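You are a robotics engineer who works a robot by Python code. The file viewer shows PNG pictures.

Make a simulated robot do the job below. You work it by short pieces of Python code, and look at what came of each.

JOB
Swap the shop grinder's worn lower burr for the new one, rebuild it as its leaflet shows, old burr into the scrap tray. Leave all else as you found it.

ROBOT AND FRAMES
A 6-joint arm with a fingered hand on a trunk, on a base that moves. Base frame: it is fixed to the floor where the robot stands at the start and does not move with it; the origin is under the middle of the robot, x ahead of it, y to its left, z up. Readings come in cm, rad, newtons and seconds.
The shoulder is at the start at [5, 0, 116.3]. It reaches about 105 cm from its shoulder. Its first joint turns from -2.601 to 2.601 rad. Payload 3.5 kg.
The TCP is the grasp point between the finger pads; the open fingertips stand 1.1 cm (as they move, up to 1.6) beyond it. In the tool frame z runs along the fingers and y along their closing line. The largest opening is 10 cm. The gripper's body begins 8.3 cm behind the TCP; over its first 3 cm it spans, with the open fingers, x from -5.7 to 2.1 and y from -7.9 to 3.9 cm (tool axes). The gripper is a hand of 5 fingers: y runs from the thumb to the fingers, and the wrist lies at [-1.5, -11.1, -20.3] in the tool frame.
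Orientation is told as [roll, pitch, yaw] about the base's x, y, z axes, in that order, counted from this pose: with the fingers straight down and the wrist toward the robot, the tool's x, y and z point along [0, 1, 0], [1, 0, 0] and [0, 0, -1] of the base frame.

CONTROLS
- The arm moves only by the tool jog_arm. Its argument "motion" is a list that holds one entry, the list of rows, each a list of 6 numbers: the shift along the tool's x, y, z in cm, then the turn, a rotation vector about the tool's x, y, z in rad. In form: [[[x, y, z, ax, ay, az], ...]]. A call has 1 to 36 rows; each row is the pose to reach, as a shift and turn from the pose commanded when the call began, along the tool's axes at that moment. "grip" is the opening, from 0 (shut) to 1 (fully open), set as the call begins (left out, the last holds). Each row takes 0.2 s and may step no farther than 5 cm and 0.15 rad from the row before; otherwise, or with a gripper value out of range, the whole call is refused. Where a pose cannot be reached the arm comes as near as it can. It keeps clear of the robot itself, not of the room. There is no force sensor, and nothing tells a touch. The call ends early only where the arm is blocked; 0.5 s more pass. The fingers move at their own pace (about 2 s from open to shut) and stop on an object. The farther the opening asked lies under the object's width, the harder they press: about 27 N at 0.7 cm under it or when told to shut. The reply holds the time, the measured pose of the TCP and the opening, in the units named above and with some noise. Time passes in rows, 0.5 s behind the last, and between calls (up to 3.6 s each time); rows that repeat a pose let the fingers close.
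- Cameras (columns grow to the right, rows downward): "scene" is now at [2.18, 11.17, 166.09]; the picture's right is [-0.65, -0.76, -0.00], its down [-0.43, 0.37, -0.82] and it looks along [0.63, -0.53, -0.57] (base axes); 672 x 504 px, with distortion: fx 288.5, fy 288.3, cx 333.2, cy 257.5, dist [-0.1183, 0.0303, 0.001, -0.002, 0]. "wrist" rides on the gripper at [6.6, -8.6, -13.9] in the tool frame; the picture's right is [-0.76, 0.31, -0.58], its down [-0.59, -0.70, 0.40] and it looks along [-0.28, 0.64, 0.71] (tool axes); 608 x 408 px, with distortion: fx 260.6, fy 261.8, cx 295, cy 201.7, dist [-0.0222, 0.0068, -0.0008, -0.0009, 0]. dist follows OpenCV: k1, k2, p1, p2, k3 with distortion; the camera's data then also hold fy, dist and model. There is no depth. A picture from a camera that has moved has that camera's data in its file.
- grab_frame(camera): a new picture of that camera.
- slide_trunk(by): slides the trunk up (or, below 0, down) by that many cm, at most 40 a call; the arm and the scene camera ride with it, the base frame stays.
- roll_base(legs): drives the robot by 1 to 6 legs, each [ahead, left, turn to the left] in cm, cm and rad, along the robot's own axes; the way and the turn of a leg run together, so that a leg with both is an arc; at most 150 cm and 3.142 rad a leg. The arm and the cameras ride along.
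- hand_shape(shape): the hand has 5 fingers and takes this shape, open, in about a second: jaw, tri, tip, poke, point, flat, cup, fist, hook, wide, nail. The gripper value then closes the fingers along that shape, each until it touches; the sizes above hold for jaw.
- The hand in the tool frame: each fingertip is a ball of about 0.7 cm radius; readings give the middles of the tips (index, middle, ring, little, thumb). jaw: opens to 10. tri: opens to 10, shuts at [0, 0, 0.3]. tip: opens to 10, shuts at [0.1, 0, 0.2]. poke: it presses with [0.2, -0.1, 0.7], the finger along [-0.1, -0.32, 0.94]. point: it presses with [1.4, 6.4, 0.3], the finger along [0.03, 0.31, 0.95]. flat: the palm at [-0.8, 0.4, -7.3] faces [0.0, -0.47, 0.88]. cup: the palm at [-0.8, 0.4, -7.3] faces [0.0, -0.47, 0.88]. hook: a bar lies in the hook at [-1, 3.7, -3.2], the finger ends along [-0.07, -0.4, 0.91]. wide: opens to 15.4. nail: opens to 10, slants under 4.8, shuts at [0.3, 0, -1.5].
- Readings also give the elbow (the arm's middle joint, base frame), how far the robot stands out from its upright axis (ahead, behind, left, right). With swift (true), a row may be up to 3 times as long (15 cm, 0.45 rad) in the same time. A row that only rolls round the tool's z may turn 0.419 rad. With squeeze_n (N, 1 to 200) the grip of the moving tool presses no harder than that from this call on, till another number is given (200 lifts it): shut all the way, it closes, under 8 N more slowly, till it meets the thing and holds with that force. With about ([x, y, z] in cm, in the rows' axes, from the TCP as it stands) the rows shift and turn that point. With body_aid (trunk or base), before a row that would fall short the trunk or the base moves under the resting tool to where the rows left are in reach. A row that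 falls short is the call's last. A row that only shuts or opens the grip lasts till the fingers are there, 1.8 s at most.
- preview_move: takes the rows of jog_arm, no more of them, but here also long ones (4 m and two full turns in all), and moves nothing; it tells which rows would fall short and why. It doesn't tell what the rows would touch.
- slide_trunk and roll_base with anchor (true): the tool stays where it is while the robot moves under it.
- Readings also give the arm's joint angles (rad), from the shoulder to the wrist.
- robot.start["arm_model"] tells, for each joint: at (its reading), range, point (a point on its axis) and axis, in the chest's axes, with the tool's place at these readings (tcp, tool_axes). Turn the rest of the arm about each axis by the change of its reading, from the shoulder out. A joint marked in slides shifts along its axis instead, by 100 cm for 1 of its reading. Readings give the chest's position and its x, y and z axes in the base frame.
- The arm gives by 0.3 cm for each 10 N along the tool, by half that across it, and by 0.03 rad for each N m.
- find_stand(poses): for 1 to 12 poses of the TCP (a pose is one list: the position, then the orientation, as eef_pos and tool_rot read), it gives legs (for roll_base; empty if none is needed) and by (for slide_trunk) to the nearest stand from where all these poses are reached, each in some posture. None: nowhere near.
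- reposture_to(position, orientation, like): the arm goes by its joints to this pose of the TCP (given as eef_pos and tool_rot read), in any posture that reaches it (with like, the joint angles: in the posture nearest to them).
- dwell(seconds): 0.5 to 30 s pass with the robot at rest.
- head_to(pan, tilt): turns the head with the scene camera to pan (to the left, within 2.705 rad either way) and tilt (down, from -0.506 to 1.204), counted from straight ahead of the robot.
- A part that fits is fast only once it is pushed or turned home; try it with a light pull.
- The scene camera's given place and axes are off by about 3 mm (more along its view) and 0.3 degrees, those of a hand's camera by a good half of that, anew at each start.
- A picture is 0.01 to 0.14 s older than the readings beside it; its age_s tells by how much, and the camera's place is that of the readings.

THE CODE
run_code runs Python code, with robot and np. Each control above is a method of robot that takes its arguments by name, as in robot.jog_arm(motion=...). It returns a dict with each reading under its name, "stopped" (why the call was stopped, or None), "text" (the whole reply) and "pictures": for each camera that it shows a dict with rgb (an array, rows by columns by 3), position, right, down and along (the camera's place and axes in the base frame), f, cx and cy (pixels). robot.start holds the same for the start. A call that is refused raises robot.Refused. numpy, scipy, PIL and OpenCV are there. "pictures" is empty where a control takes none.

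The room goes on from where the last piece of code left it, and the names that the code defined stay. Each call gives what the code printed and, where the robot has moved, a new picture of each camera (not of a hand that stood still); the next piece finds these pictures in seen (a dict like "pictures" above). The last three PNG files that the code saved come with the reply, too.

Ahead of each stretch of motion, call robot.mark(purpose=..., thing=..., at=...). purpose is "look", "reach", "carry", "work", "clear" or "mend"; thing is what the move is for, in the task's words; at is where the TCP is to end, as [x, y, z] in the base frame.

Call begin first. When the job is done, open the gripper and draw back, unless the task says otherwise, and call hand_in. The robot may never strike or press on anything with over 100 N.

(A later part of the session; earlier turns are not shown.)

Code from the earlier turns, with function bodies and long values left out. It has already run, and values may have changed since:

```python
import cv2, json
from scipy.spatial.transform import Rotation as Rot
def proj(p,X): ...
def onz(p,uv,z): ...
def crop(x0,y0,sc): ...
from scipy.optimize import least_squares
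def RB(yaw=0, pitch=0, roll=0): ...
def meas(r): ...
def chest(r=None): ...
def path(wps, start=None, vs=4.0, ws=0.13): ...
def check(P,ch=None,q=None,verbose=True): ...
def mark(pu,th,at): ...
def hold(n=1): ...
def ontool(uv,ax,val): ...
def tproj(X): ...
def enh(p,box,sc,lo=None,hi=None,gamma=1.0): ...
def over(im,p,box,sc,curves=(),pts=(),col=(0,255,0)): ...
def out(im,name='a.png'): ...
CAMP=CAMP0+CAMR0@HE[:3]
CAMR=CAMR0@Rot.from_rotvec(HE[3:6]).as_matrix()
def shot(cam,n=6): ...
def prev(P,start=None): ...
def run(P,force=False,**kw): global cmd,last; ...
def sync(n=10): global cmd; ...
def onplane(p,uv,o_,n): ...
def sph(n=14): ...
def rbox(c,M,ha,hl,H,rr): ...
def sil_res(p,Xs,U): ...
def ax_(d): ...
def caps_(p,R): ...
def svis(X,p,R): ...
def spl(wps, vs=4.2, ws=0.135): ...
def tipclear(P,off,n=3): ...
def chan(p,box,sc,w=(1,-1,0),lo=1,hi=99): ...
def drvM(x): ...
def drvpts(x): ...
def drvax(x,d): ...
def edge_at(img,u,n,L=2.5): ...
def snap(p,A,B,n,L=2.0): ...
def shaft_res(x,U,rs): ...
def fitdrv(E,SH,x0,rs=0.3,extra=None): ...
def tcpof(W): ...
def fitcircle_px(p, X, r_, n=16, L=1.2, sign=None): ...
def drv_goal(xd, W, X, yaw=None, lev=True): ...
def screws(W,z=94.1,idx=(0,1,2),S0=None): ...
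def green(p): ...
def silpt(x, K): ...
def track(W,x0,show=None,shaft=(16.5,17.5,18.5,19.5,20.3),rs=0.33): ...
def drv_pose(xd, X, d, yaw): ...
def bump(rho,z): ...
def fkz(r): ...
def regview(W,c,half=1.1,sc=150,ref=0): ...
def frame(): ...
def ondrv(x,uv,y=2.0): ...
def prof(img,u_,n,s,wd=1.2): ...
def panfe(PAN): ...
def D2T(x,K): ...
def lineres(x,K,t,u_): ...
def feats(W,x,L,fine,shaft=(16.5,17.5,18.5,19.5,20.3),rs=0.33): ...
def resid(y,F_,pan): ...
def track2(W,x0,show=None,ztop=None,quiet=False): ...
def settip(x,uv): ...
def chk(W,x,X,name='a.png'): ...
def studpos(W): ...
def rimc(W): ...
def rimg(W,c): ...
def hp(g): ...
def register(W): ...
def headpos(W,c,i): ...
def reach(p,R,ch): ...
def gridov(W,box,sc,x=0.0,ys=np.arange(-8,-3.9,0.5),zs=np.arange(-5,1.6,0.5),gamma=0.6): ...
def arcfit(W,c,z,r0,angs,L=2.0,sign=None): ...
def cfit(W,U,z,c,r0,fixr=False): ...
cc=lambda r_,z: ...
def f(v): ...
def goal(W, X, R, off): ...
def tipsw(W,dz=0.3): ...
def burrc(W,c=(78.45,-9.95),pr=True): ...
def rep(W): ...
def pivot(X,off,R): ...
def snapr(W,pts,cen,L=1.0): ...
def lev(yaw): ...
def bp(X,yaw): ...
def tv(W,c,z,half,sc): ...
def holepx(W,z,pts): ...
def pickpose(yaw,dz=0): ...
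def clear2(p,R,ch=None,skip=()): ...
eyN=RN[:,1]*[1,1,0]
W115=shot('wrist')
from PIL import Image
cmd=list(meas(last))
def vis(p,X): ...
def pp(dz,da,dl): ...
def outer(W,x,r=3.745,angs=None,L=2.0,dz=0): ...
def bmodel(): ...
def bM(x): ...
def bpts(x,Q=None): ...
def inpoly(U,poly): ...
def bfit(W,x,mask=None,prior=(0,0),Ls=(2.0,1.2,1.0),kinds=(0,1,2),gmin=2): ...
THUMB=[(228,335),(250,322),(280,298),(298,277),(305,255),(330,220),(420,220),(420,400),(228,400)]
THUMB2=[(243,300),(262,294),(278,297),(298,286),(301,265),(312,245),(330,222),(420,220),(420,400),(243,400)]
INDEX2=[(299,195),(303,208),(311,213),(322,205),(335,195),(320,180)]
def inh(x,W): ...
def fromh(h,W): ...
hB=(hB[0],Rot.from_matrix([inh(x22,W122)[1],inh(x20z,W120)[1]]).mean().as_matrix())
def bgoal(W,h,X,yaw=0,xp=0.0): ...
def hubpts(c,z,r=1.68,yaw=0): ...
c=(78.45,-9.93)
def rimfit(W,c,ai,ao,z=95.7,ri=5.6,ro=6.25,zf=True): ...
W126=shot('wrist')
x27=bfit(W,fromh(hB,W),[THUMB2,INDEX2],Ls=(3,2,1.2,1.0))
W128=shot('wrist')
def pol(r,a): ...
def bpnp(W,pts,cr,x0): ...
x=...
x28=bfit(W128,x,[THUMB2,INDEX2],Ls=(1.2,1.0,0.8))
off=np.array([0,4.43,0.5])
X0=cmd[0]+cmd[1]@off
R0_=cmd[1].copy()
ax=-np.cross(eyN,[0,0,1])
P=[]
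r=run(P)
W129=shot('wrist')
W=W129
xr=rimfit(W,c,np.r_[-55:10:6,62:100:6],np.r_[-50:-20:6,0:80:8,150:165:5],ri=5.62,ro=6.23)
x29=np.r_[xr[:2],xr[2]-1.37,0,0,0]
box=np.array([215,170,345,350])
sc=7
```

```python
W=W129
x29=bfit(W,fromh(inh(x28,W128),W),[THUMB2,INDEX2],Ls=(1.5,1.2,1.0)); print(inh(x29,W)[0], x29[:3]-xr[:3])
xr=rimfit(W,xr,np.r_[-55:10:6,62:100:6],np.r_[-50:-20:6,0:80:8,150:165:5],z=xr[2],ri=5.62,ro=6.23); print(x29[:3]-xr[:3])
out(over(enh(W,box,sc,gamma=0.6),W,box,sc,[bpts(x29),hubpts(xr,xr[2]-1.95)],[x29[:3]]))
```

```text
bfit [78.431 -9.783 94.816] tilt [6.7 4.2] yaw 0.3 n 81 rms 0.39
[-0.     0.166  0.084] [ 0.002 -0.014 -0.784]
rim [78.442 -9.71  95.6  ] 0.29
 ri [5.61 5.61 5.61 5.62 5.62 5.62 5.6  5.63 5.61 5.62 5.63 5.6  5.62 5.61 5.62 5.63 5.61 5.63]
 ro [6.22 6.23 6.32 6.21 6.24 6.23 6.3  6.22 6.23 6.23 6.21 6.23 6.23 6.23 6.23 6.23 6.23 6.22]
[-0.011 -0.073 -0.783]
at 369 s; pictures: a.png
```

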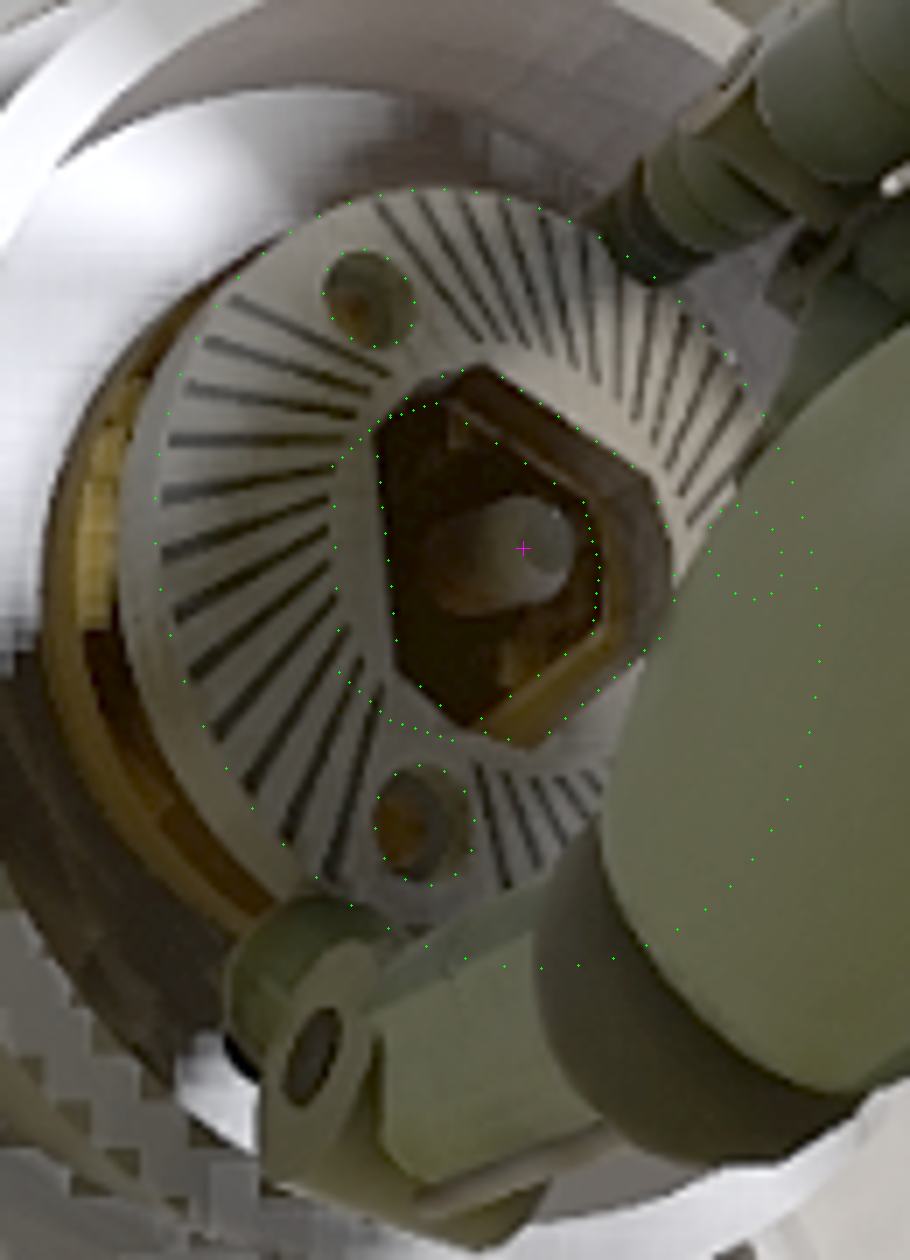

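```python
mark('clear','new lower burr',cmd[0])
r=run(hold(2),grip=0.82); print(r['fingertips'])
W130=shot('wrist'); W=W130
xr=rimfit(W,xr,np.r_[-55:10:6,62:100:6],np.r_[-50:-20:6,0:80:8,150:165:5],z=xr[2],ri=5.62,ro=6.23)
x30=np.r_[xr[:2],xr[2]-1.37,0,0,0]
out(over(enh(W,box,sc,gamma=0.6),W,box,sc,[bpts(x30)],[x30[:3]]))
```

```text
t 370.6 pos [78.332 -9.878 94.85 ] err [ 0.013 -0.101 -0.006] rerr [-2. -1.  1.] gap 8.14 q [-0.307, 1.485, 0.0, 0.017, -0.487, -1.421, 1.473]
[[0.05, 4.78, 0.24], [-0.71, -1.24, -3.29], [-2.31, -1.72, -4.09], [-3.32, -1.69, -4.91], [0.01, -4.63, 0.4]]
rim [78.429 -9.854 95.65 ] 0.51
 ri [5.66 5.67 5.65 5.68 5.64 5.62 5.61 5.6  5.61 5.61 5.6  5.63 5.62 5.61 5.63 5.61 5.72 5.65]
 ro [6.27 6.22 6.29 6.25 6.23 6.2  6.2  6.19 6.2  6.2  6.24 6.24 6.23 6.25 6.23 6.21 6.19 6.22]
at 371 s; pictures: scene, wrist, a.png
```

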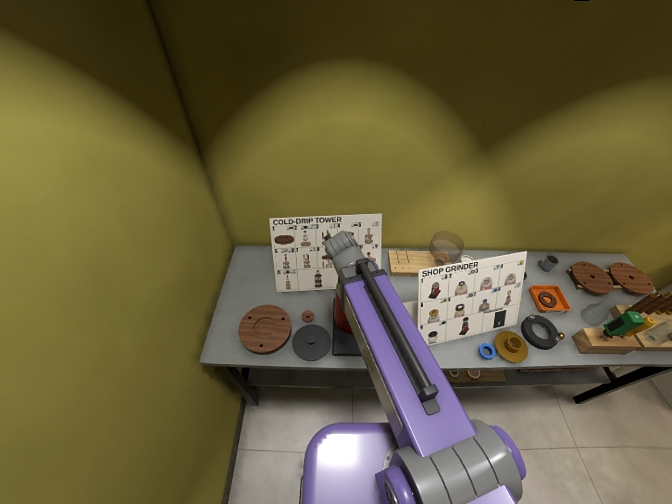

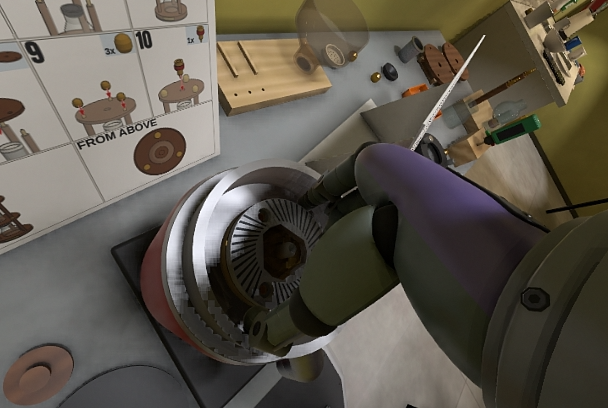

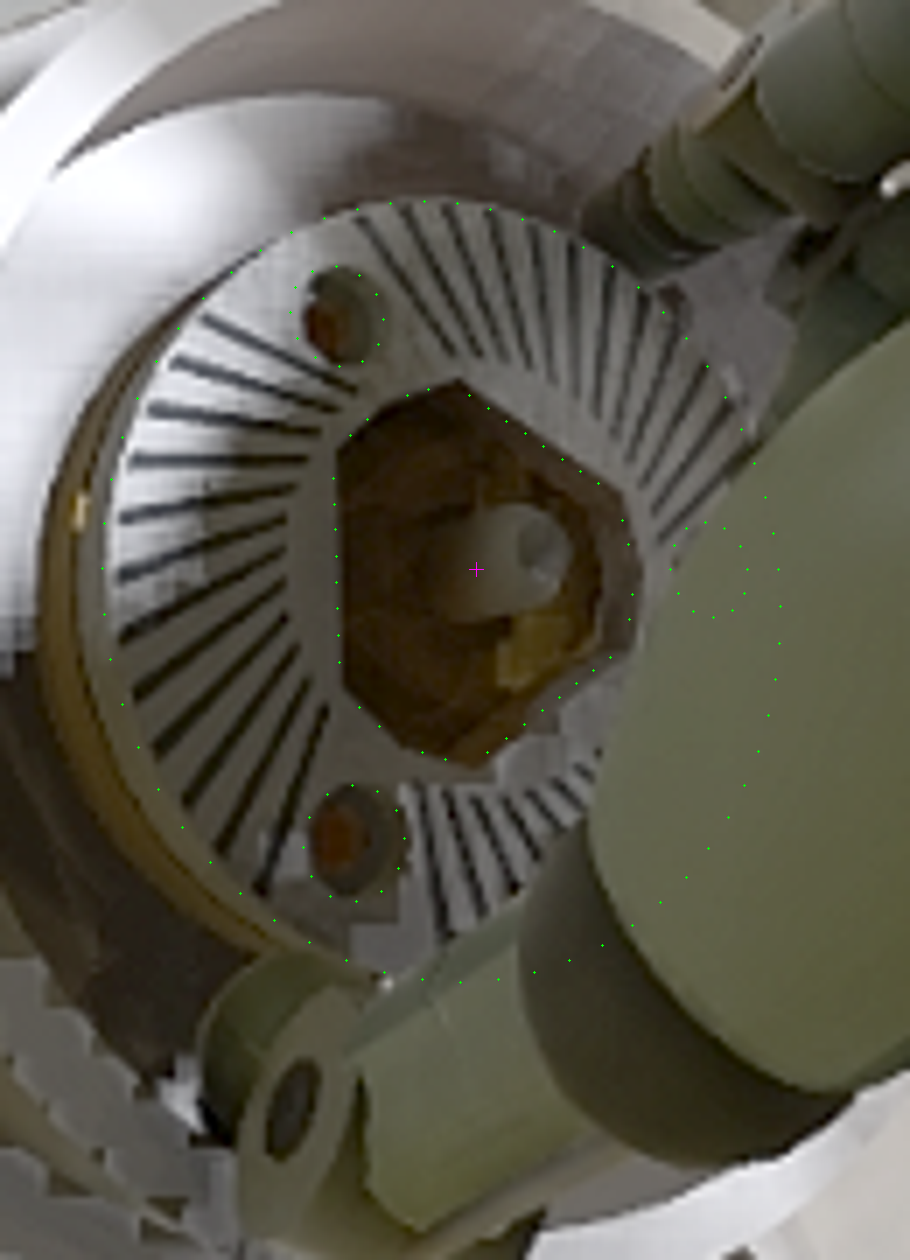

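```python
x30=bfit(W130,x30,[THUMB2,INDEX2],Ls=(1.5,1.2,1.0)); print(x30[:3]-xr[:3])
p0=cmd[0].copy(); R0_=cmd[1].copy()
P=path([(p0+[0,0,0.6],R0_,0.6),(p0+[0,0,2.2],R0_,0.8),(p0+[0.8,-0.8,7.5],RB(-1.05,0.06),2.0)])
mark('clear','new lower burr',P[-1][0])
r=run(P)
W131=shot('wrist'); W=W131
xr=rimfit(W,(78.45,-9.9),np.r_[-55:10:6,62:100:6],np.r_[-50:-20:6,0:80:8,150:165:5],z=95.62,ri=5.62,ro=6.23)
x31=bfit(W,np.r_[xr[:2],xr[2]-1.37,0,0,0],[THUMB],Ls=(1.5,1.2,1.0)); print(x31[:3]-xr[:3])
box=np.array([140,190,300,370]); sc=7
out(over(enh(W,box,sc,gamma=0.6),W,box,sc,[bpts(x31)],[x31[:3]]))
```

```text
bfit [78.411 -9.836 94.455] tilt [-0.1  0.9] yaw -0.7 n 84 rms 0.38
[-0.018  0.018 -1.195]
t 372.2 pos [ 79.22  -10.658 102.36 ] err [ 0.101 -0.08   0.004] rerr [ 2.  7. -3.] gap 8.2 q [-0.323, 1.62, 0.0, 0.017, -0.572, -1.518, 1.398]
rim [ 78.419 -10.     95.566] 0.22
 ri [5.61 5.65 5.61 5.62 5.64 5.61 5.62 5.61 5.62 5.62 5.61 5.62 5.61 5.61 5.62 5.61 5.62 5.62]
 ro [6.21 6.22 6.22 6.26 6.24 6.29 6.22 6.22 6.24 6.24 6.24 6.25 6.22 6.24 6.24 6.29 6.22 6.22]
bfit [78.415 -9.925 94.385] tilt [ 0.2 -0.8] yaw -0.1 n 109 rms 0.41
[-0.004  0.076 -1.181]
at 372 s; pictures: scene, wrist, a.png
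```

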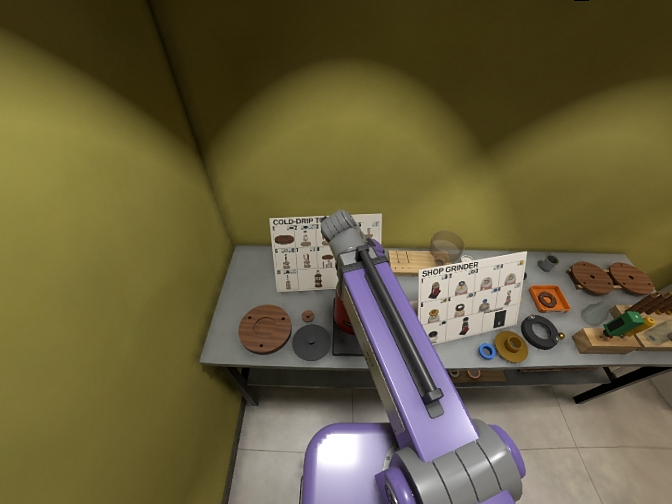

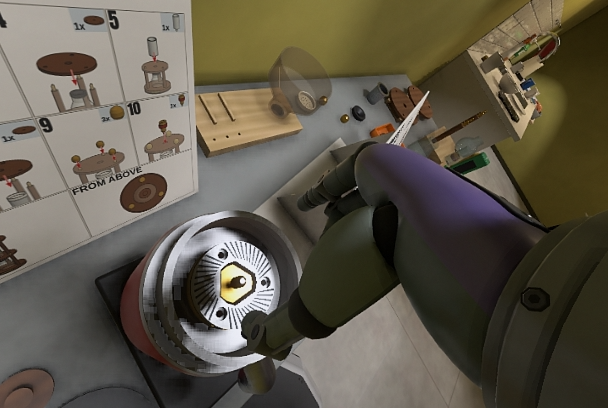

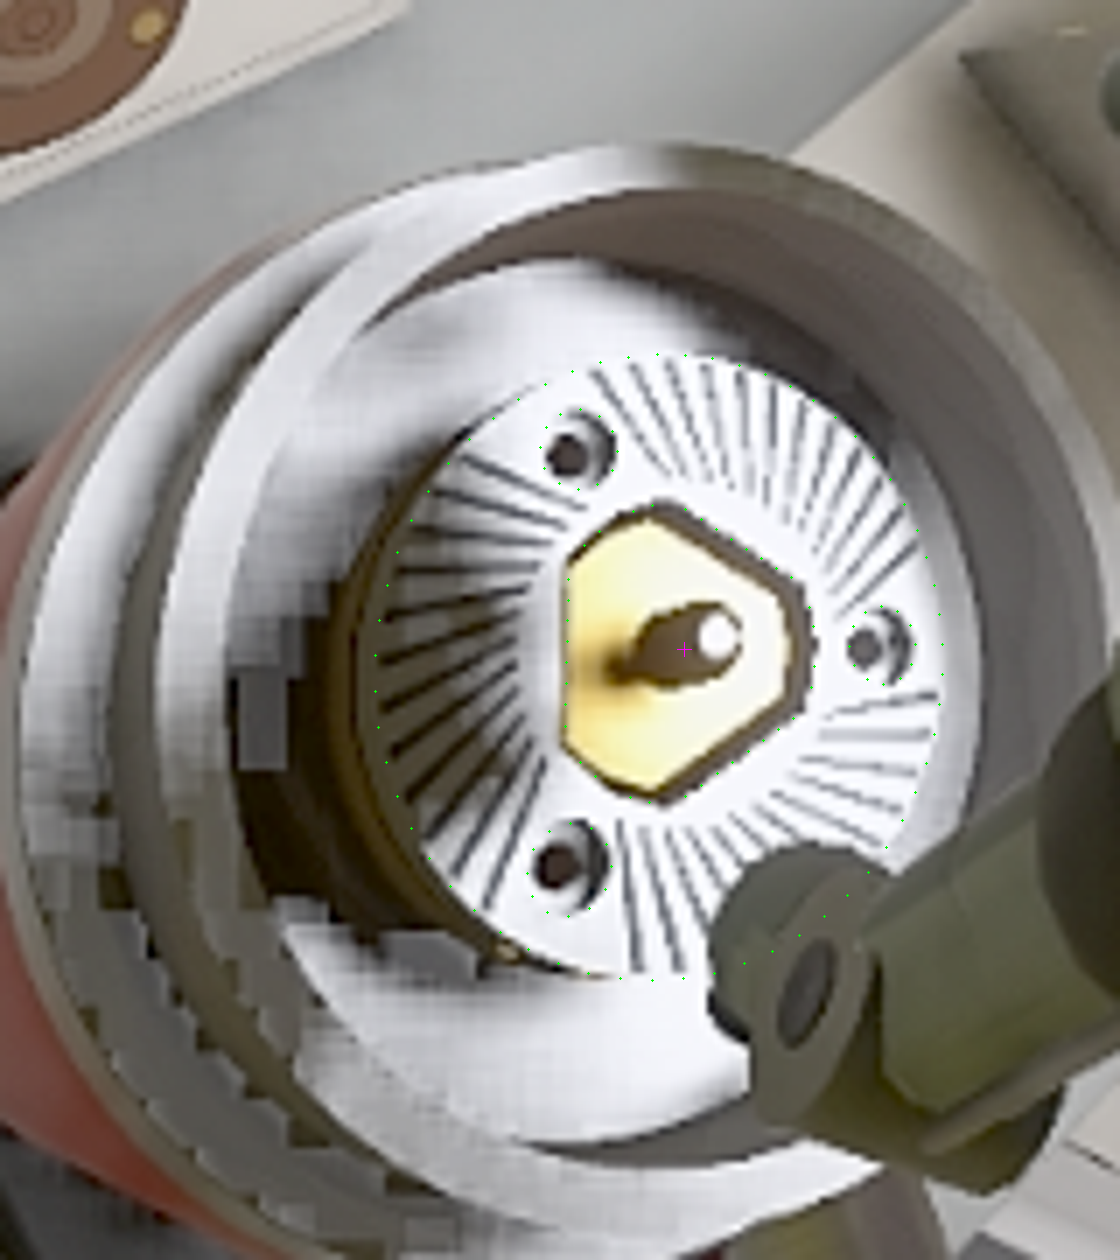

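```python
P=spl([((82,-16,105.5),RB(-0.95,0.03)),((86,-32,106),RB(-0.785))])
check(P); print(prev(P)); print(min(clear2(p,R)[0] for p,R in P))
mark('reach','burr screw',[87.8,-91.4,76])
run(P)
r=robot.roll_base(legs=[[-4.8,-18.4,0]]); last=r; print(r['stopped'],r['robot x, y, heading'],chest()[0],meas(r)[0])
r=robot.hand_shape(shape='nail'); last=r; print(r['text'])
cmd=list(meas(last)); sync(); print(cmd)
W132=shot('wrist'); S132=shot('scene')
Image.fromarray(np.clip(W132['rgb'],0,255).astype(np.uint8)).resize((1216,816),Image.BICUBIC).save('w.png')
```

```text
5 / 6 [ 86. -32. 106.] q [ 0.133  1.674  0.     0.033 -0.417 -1.174  0.738]  []
(True, 'every row is in reach\nfingertips at the last pose, as now bent (base frame): [[75.7, -59.3, 105.8], [72.1, -54.4, 109.3], [70.6, -54.8, 110.1], [69.7, -55.3, 110.9], [71.0, -50.8, 105.7]]')
(6.1, 'shop', 'thumb')
t 374.4 pos [ 85.696 -32.237 106.16 ] err [-0.304 -0.237  0.16 ] rerr [-4.  4. -4.] gap 8.2 q [0.131, 1.677, 0.0, 0.031, -0.422, -1.182, 0.738]
None [5.26, -41.44, -0.269] [ 17.085 -38.169 121.02 ] [ 81.372 -50.56  106.11 ]
t: 376.9
eef_pos: [63.58, -71.79, 106.08]
tool_rot: [-0.004, 0.0, -1.076]
finger_gap: 9.96
shape: nail
fingertips: [[0.08, 5.53, -0.08], [-0.71, -1.24, -3.29], [-2.34, -1.59, -4.09], [-3.32, -1.69, -4.91], [0.0, -5.79, 0.28]]
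joint angles: [0.131, 1.679, 0.0, 0.031, -0.424, -1.183, 0.74]
elbow: [48.01, -58.82, 125.2]
trunk travel left (down, up): [-70.5, 0.5]
robot x, y, heading: [5.27, -41.43, -0.269]
stands out: [69.1, 31.8, 31.0, 31.0]
chest position: [5.49, -41.57, 121.03]
chest axes: [[0.9642, -0.265, -0.0006], [0.265, 0.9642, -0.0005], [0.0007, 0.0003, 1.0]]
head pan, tilt: [0.0, 0.852]
sync shift [0.042 0.059 0.064] mrad [-0.1  0.  -1.1] rms 0.028
[array([ 81.395, -50.715, 106.144]), array([[ 0.71 ,  0.704, -0.003],
       [ 0.704, -0.71 , -0.003],
       [-0.004,  0.   , -1.   ]])]
at 377 s; pictures: scene, wrist, w.png
```

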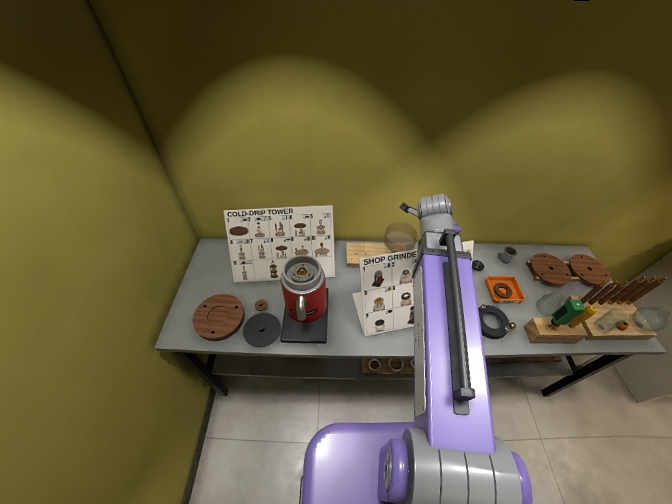

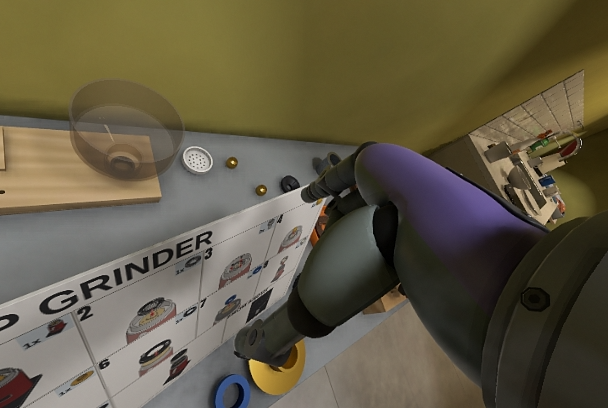

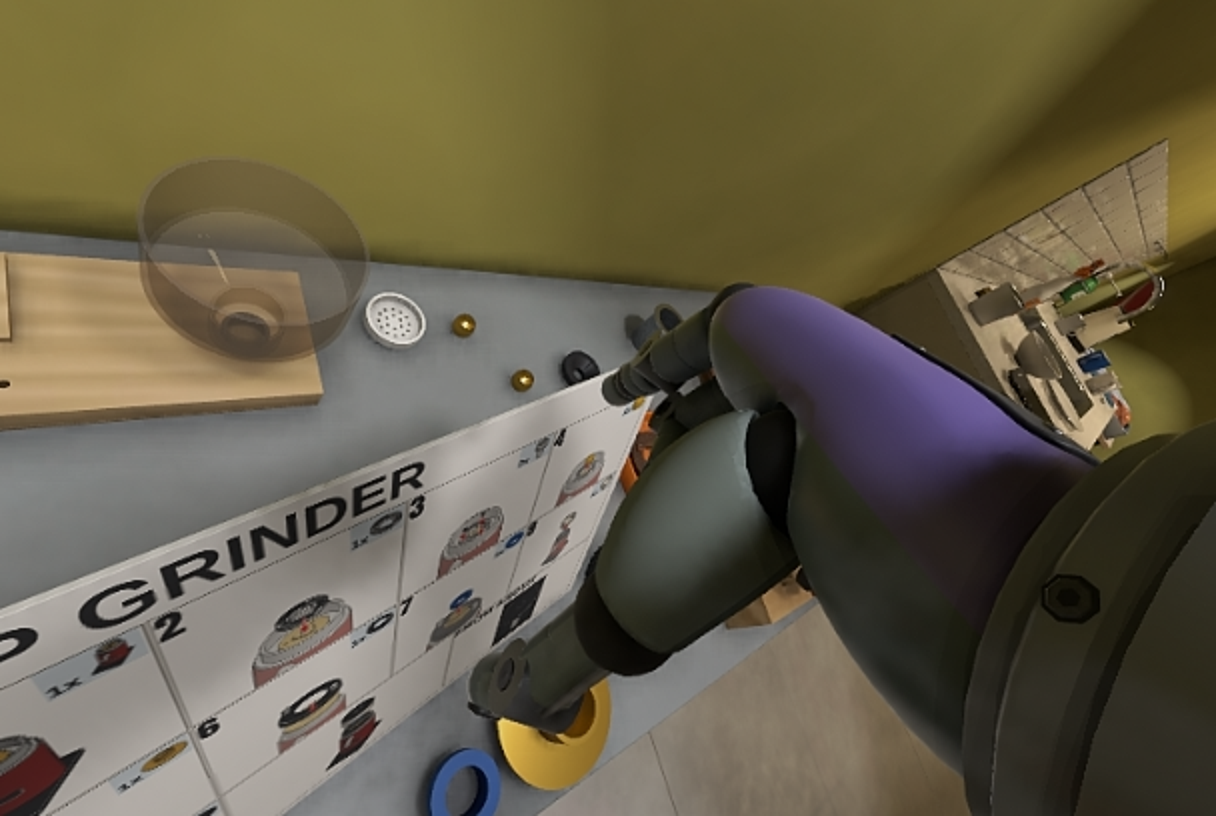

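```python
W=W115
im=tv(W,(87.8,-91.4),73.6,7.5,66); out(im)
box=np.array([185,225,295,340]); out(enh(W,box,10,gamma=0.6),'b.png')
```

```text
at 377 s; pictures: a.png, b.png
```

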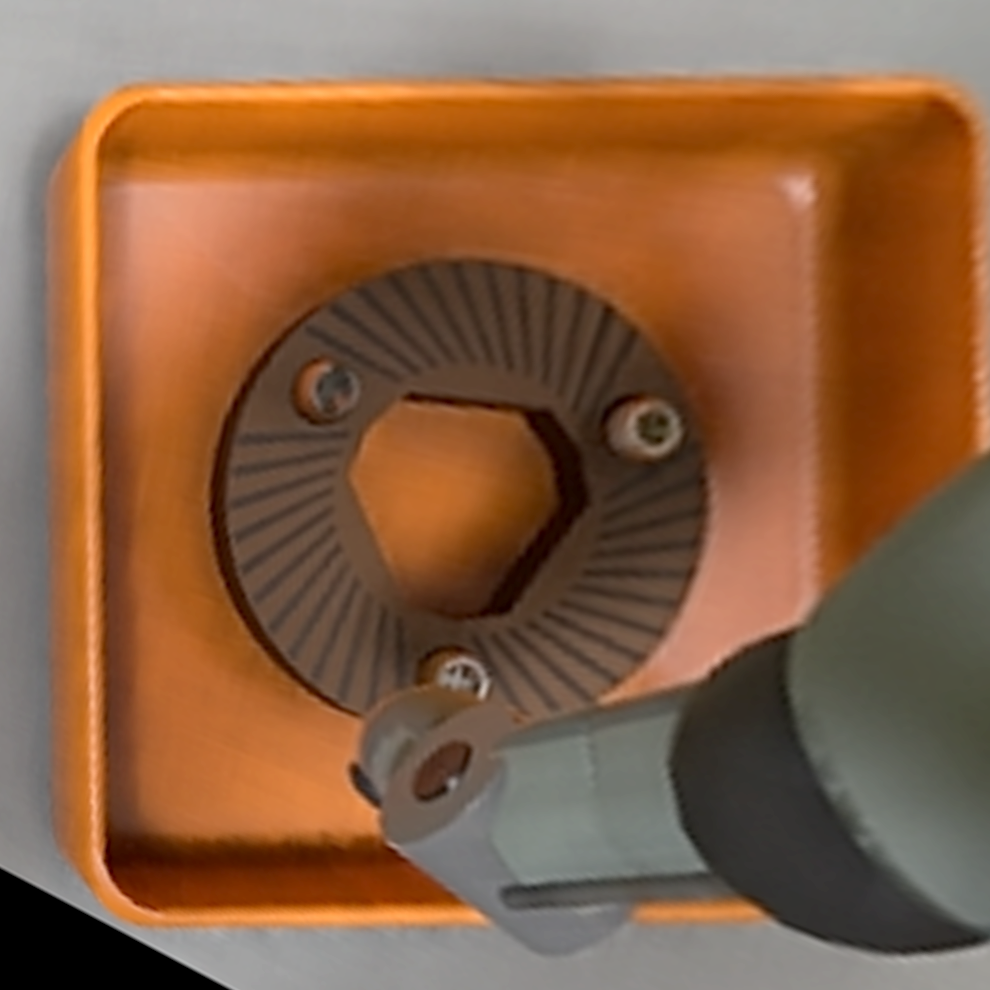

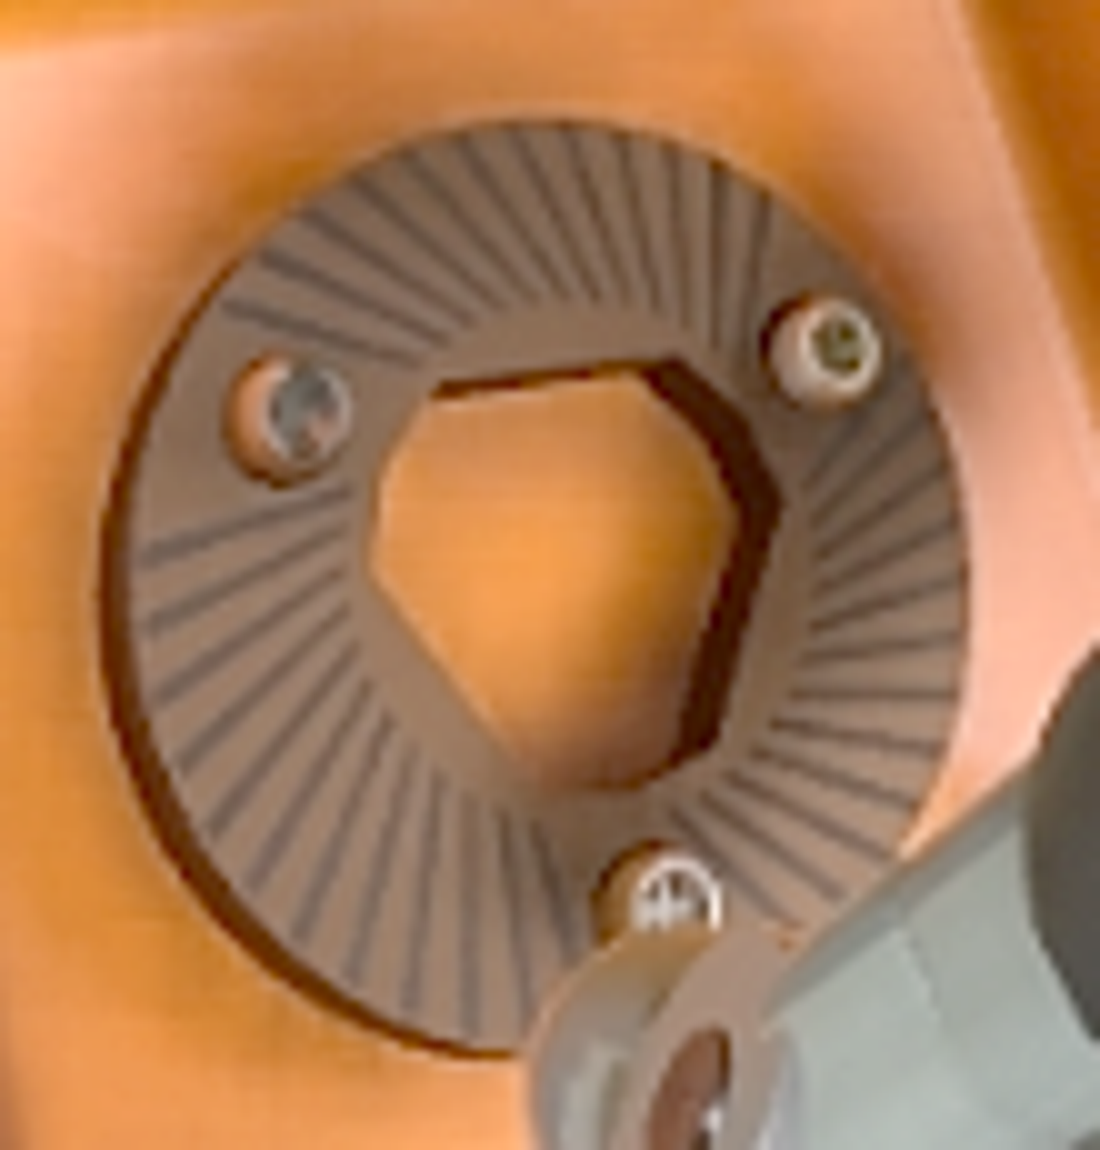

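```python
W=W115; cr=crop(185,225,10)
THUMB9=[(236,322),(250,317),(262,319),(275,310),(290,300),(300,275),(330,220),(420,220),(420,400),(236,400)]
x=bpnp(W,[(2.82,0,(285,420)),(2.82,-120,(820,350)),(2.82,120,(655,900)),(1.86,-24,(432,385)),(1.86,-96,(680,355)),(1.86,-144,(782,505)),(1.86,144,(718,745)),(1.86,24,(370,570))],cr,np.r_[87.8,-91,73.6,0,0,0.9])
xo=bfit(W,x,[THUMB9],prior=(0,0),kinds=(0,1)); xo=bfit(W,np.r_[xo[:3],0,0,xo[5]],[THUMB9],prior=(1000,0),kinds=(0,1))
for a,u in ((0,(300,412)),(-120,(835,345)),(120,(675,900))):
    Hc=bpts(xo,np.array([pol(2.81,a)]))[0]
    o=least_squares(lambda z:proj(W,Hc+[0,0,z[0]])-cr(*u),[0.4]); print(Hc,o.x,o.fun)
box=np.array([185,225,295,340]); out(over(enh(W,box,10,gamma=0.6),W,box,10,[bpts(xo)]),'b.png')
```

```text
pnp [ 87.788 -91.352  72.911] [-3.4  3.3 52.9] 0.98
bfit [ 87.73  -91.19   73.188] tilt [ 0.2 -0.4] yaw 55.7 n 81 rms 0.34
bfit [ 87.733 -91.184  73.195] tilt [ 0. -0.] yaw 55.1 n 81 rms 0.36
[ 89.342 -88.88   73.195] [0.549] [0.302 0.494]
[ 88.923 -93.729  73.195] [0.433] [-0.406 -0.847]
[ 84.933 -90.942  73.195] [0.315] [0.214 1.213]
at 377 s; pictures: b.png
```

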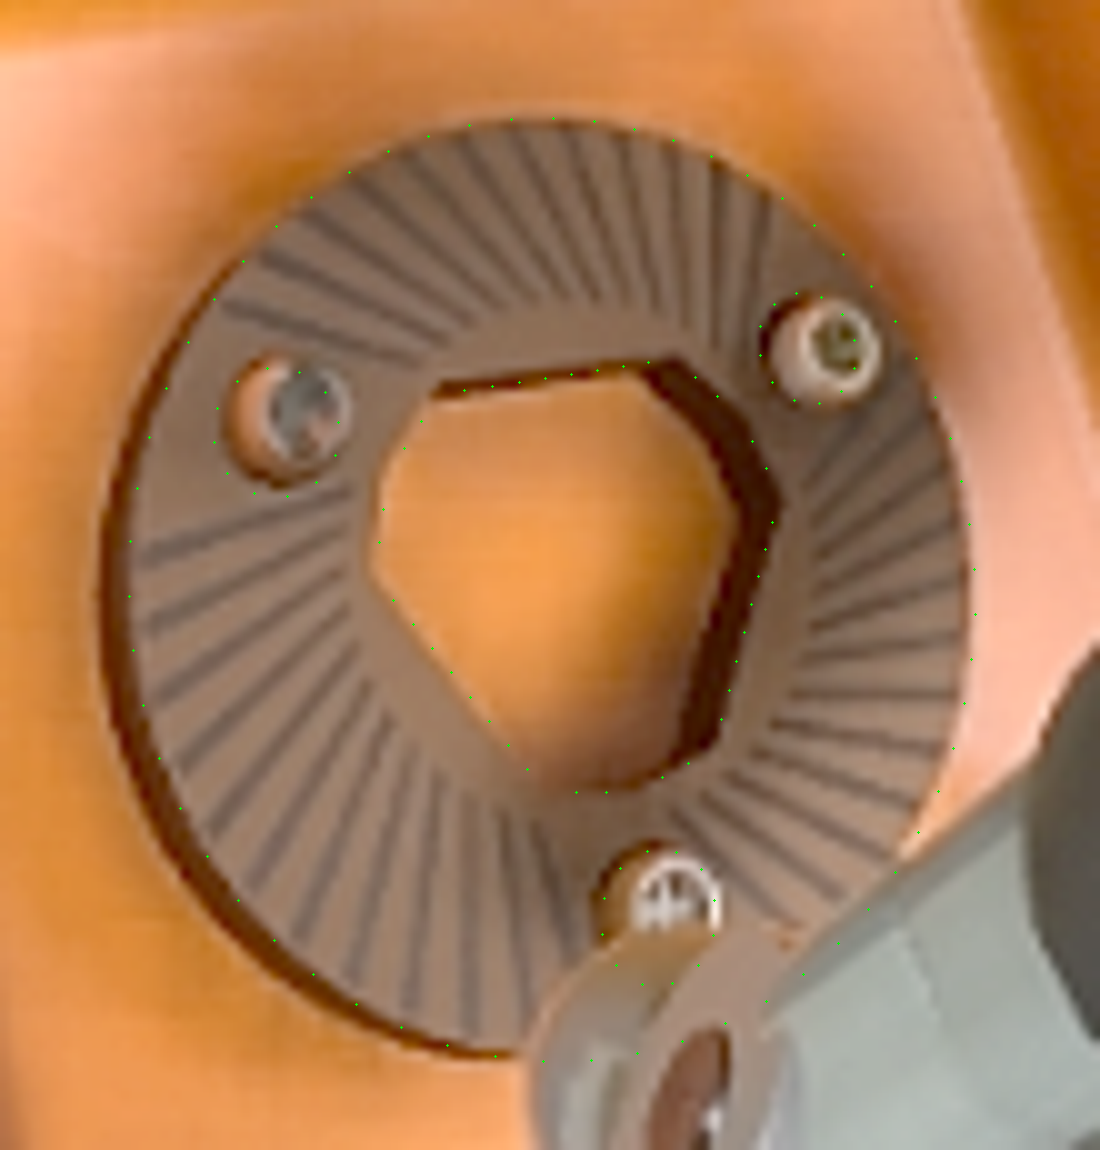

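```python
Rt_=RB(-0.785)
P=spl([((86,-68,105.5),Rt_),((87.5,-82,100),Rt_),((88.6,-88,89),Rt_),((89.1,-89.1,78.5),Rt_)])
check(P); print(prev(P)); print(sorted(clear2(p,R)[0] for p,R in P)[:3])
mark('reach','burr screw',[89.3,-88.9,73.3])
r=run(P,grip=0.19,squeeze_n=5); print(r['fingertips'])
W133=shot('wrist'); S133=shot('scene')
W=W133; box=np.array([190,170,400,350]); out(enh(W,box,6,gamma=0.6))
```

```text
13 / 14 [ 89.1 -89.1  78.5] q [ 0.67   1.275  0.     0.283 -0.134 -0.638  0.217]  []
(True, 'every row is in reach\nfingertips at the last pose, as now bent (base frame): [[62.8, -115.5, 78.6], [58.9, -110.1, 81.8], [57.3, -110.4, 82.6], [56.5, -110.9, 83.4], [57.4, -105.6, 78.2]]')
[(5.9, 'shop', 'cam'), (6.1, 'shop', 'index'), (6.3, 'shop', 'cam')]
t 380.7 pos [ 88.733 -89.138  78.74 ] err [-0.367 -0.038  0.24 ] rerr [ 3. -0. -2.] gap 1.87 q [0.674, 1.278, 0.0, 0.279, -0.133, -0.641, 0.216]
[[0.32, 1.73, -1.4], [-0.83, -1.28, -3.2], [-2.23, -1.69, -4.0], [-3.28, -1.58, -4.84], [0.2, -1.74, -1.53]]
at 381 s; pictures: scene, wrist, a.png
```

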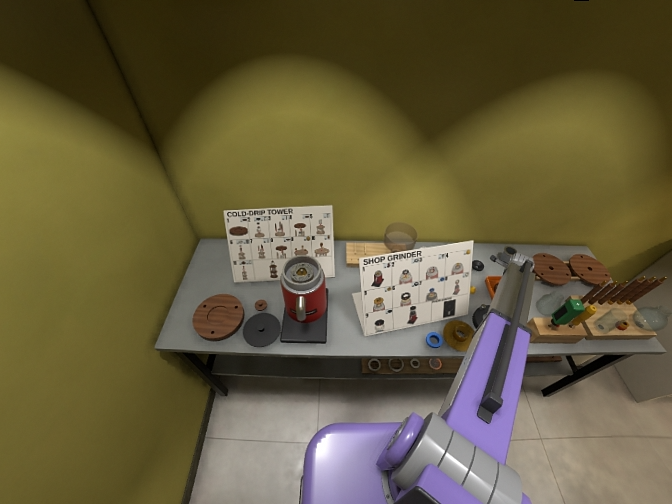

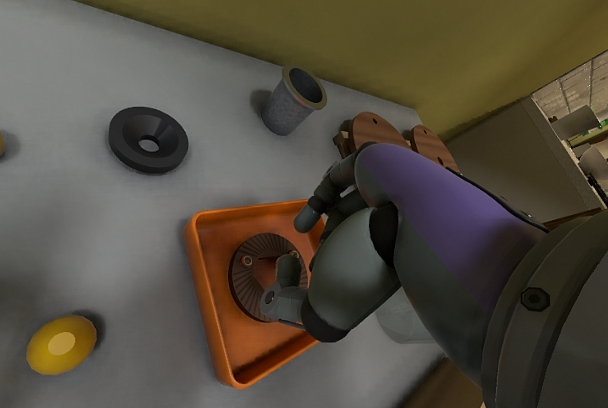

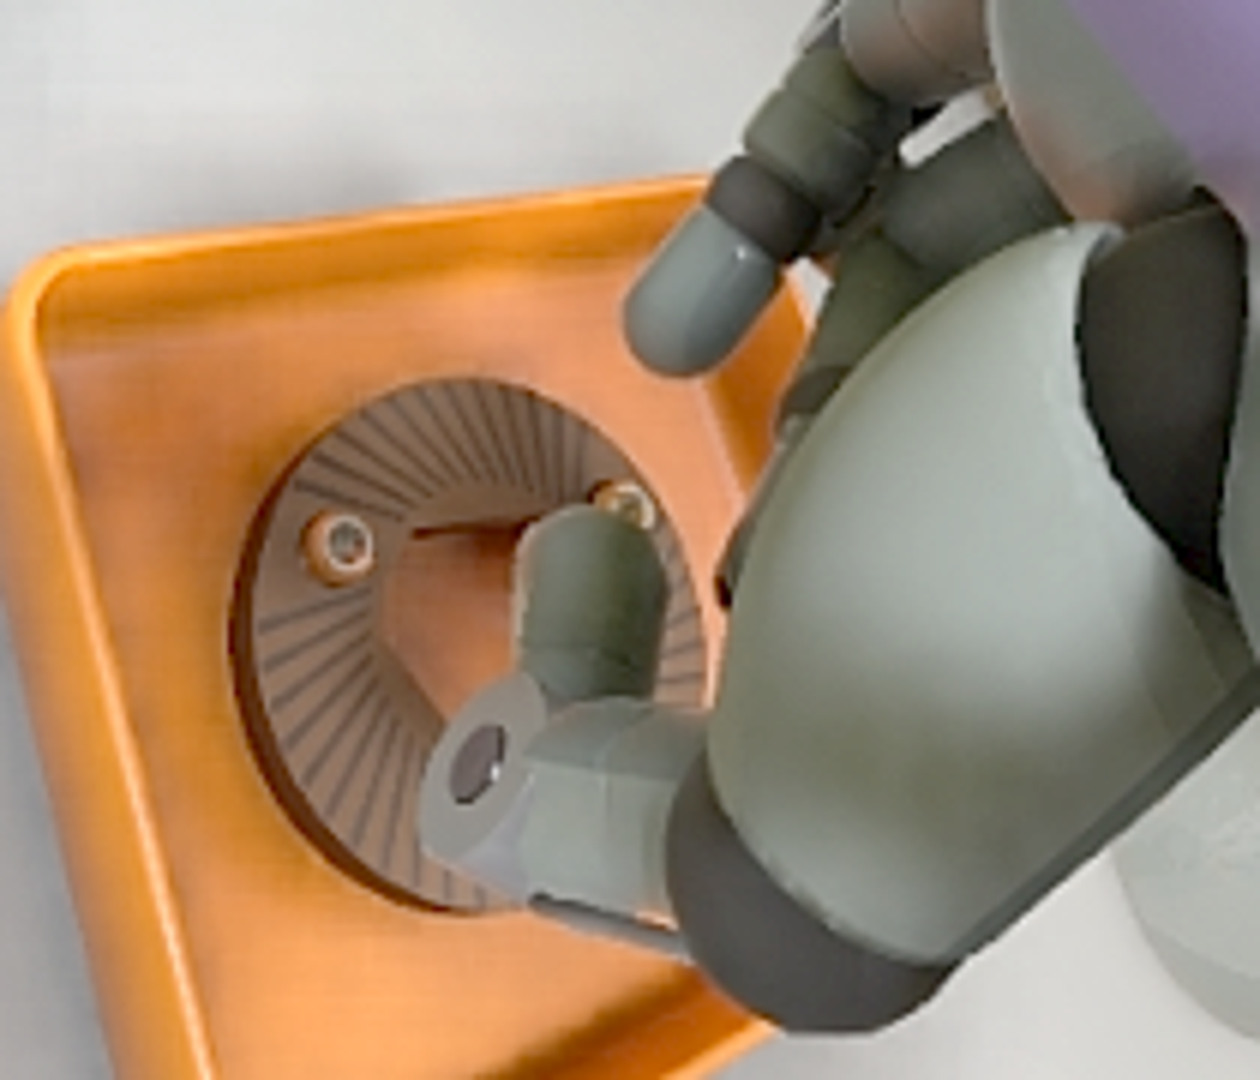

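```python
cr=crop(190,170,6)
for nm,pts,xs in (('index',[(688,318),(730,255),(765,205),(815,115),(860,45)],(0.3,0.35,0.4,0.45,0.5)),('thumb',[(595,575),(590,640),(590,690),(560,790),(640,830),(800,900)],(0.2,0.2,0.2,0.2,0.2,0.2))):
    for u,x_ in zip(pts,xs): print(nm,ontool(cr(*u),0,x_))
W=W133; box=np.array([240,160,380,350]); sc=7
im=enh(W,box,sc,gamma=0.6)
for y in np.arange(-5,6.1,1):
    for z in np.arange(-5,1.1,1):
        q=(tproj([0.28,y,z])+.5-box[:2])*sc; cv2.circle(im,(int(q[0]),int(q[1])),2,(255,255,0) if y==0 else (0,255,0),-1)
        if z==0 or y in(0,): cv2.putText(im,f'{int(y)},{int(z)}',(int(q[0])+3,int(q[1])),0,0.4,(255,255,255),1)
for X in last['fingertips']:
    q=(tproj(X)+.5-box[:2])*sc; rr=0.7/((np.array(X)-CAMP)@CAMR[:,2])*261*sc; cv2.circle(im,(int(q[0]),int(q[1])),int(rr),(0,255,255),1)
out(im)
S=S133; out(enh(S,np.array([470,235,550,315]),12,gamma=0.7),'b.png')
for u in [(50,262),(705,180),(215,1080)]: print(onz(W133,cr(*u),74.8))
for u in [(318,436),(585,408),(395,798)]: print(onz(W115,(u[0]/2,u[1]/2),74.8))
```

```text
index [ 0.3    1.571 -1.283]
index [ 0.35   2.219 -1.81 ]
index [ 0.4    2.694 -2.287]
index [ 0.45   3.807 -2.788]
index [ 0.5    4.585 -3.342]
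thumb [ 0.2   -1.648 -1.162]
thumb [ 0.2   -2.455 -1.541]
thumb [ 0.2   -3.035 -1.877]
thumb [ 0.2   -3.997 -1.978]
thumb [ 0.2   -4.514 -3.416]
thumb [ 0.2   -5.223 -5.541]
[ 93.368 -85.423  74.8  ]
[ 93.518 -96.441  74.8  ]
[ 84.159 -85.056  74.8  ]
[ 93.329 -85.421  74.8  ]
[ 93.29  -97.535  74.8  ]
[ 81.926 -85.557  74.8  ]
at 381 s; pictures: a.png, b.png
```

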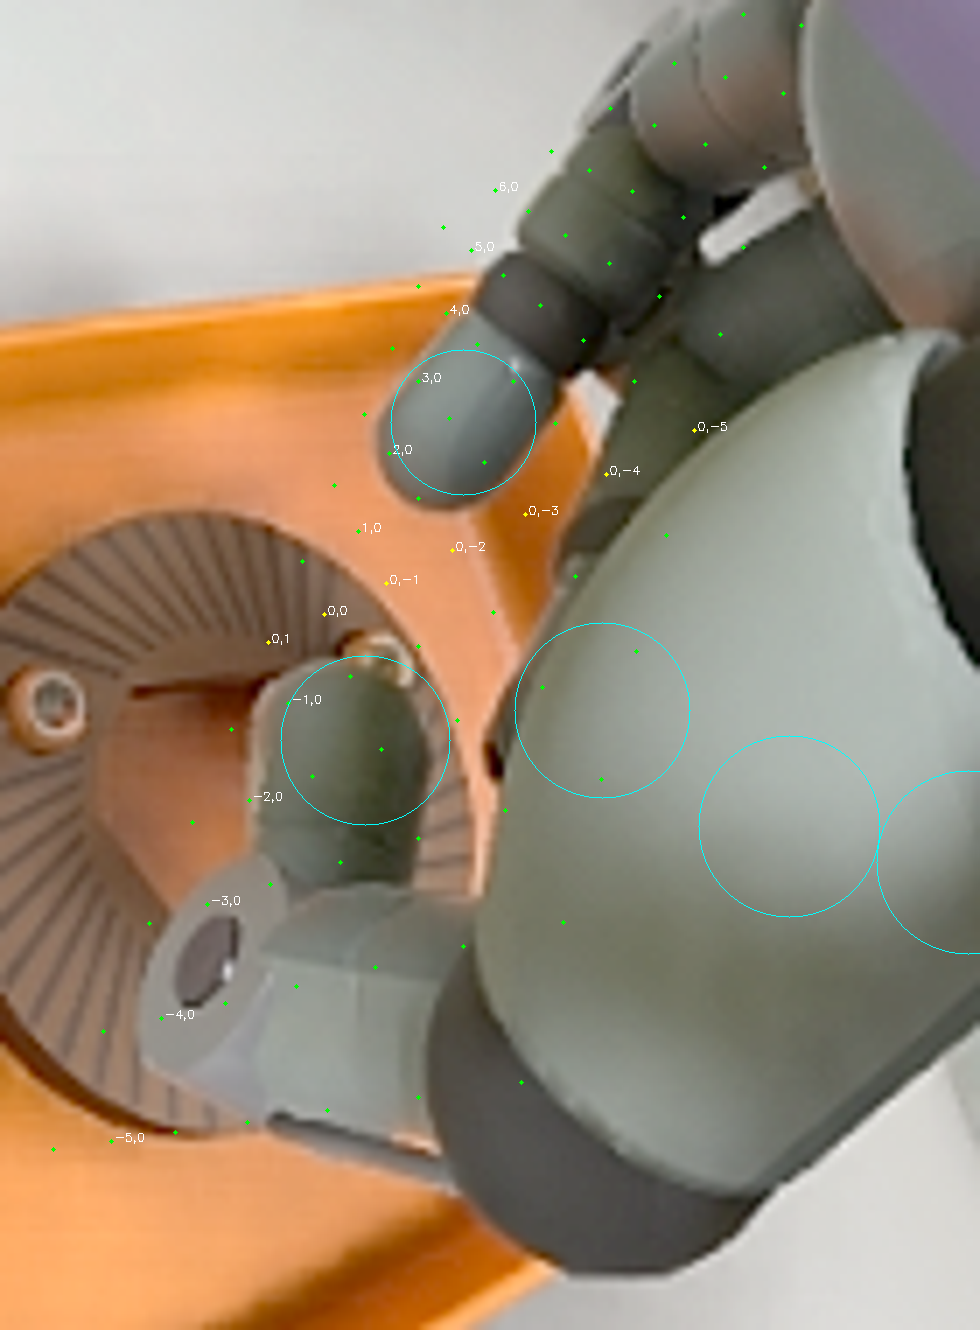

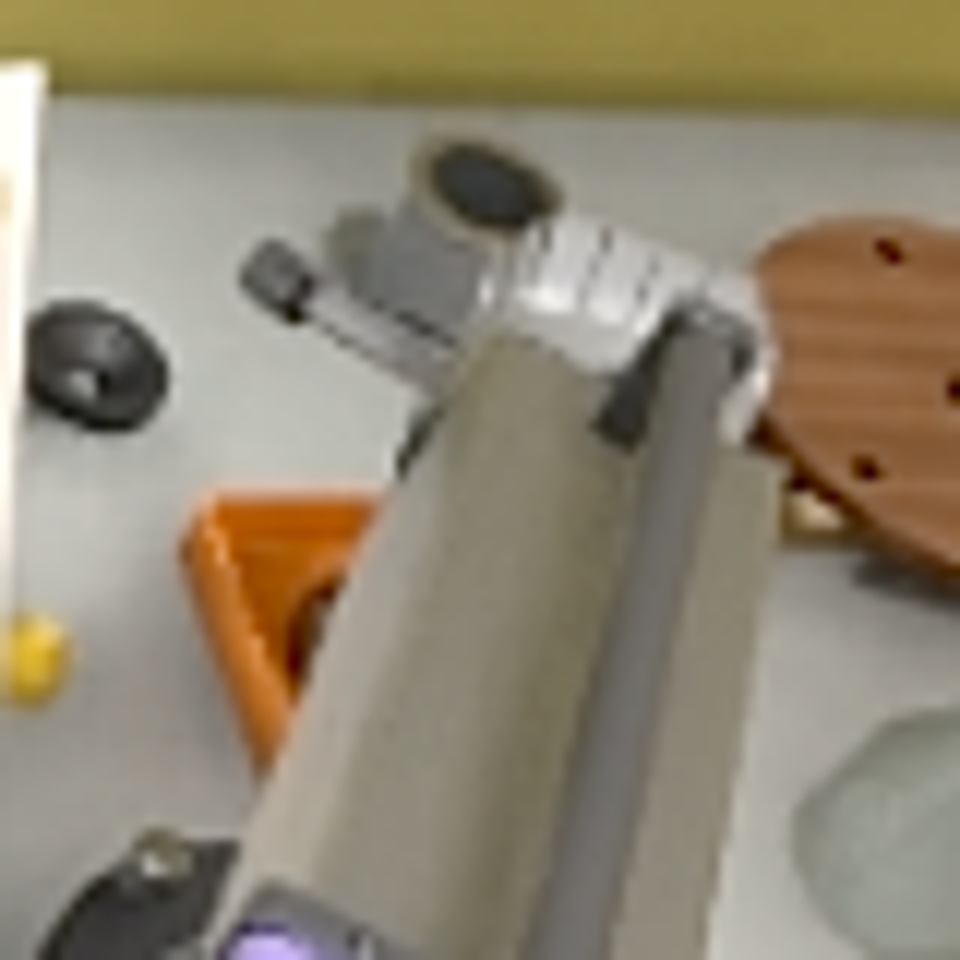

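```python
NAILM=[(257,300),(270,282),(274,258),(284,252),(298,256),(302,270),(312,250),(330,222),(420,220),(420,400),(257,400)]
xo33=bfit(W133,xo,[NAILM],prior=(1000,0),kinds=(0,1),Ls=(3,2,1.2,1))
SA=bpts(xo33,np.array([pol(2.81,0)]))[0]; print(SA, tcpof(W133)[0]-cmd[0])
NO=np.array([0.27,0,-1.465])
RA=RB(-0.45)
g,Rg=goal(W133,SA+[0,0,2.0],RA,NO); print(g)
P=spl([((cmd[0]+g)/2+[0,0,0.5],RB(-0.58)),(g,Rg)],vs=1.6); check(P)
mark('reach','burr screw',g-[0,0,1.6])
r=run(P); print(r['fingertips'])
W134=shot('wrist')
W=W134; box=np.array([210,150,380,350]); sc=6; out(over(enh(W,box,sc,gamma=0.6),W,box,sc,[bpts(xo33)],[SA,SA+[0,0,0.42]]))
```

```text
bfit [ 87.731 -91.171  73.055] tilt [ 0. -0.] yaw 53.1 n 55 rms 0.27
[ 89.417 -88.923  73.055] [-0.369 -0.13   0.304]
[ 89.669 -89.036  73.286]
3 / 4 [ 89.669 -89.036  73.286] q [ 0.713  1.214  0.     0.309  0.263 -0.595 -0.419]  []
t 382.0 pos [ 89.686 -89.221  73.37 ] err [ 0.017 -0.185  0.084] rerr [0. 0. 0.] gap 1.87 q [0.714, 1.218, 0.0, 0.309, 0.262, -0.6, -0.419]
[[0.32, 1.73, -1.4], [-0.83, -1.28, -3.2], [-2.23, -1.69, -4.0], [-3.28, -1.58, -4.84], [0.2, -1.74, -1.53]]
at 382 s; pictures: scene, wrist, a.png
```

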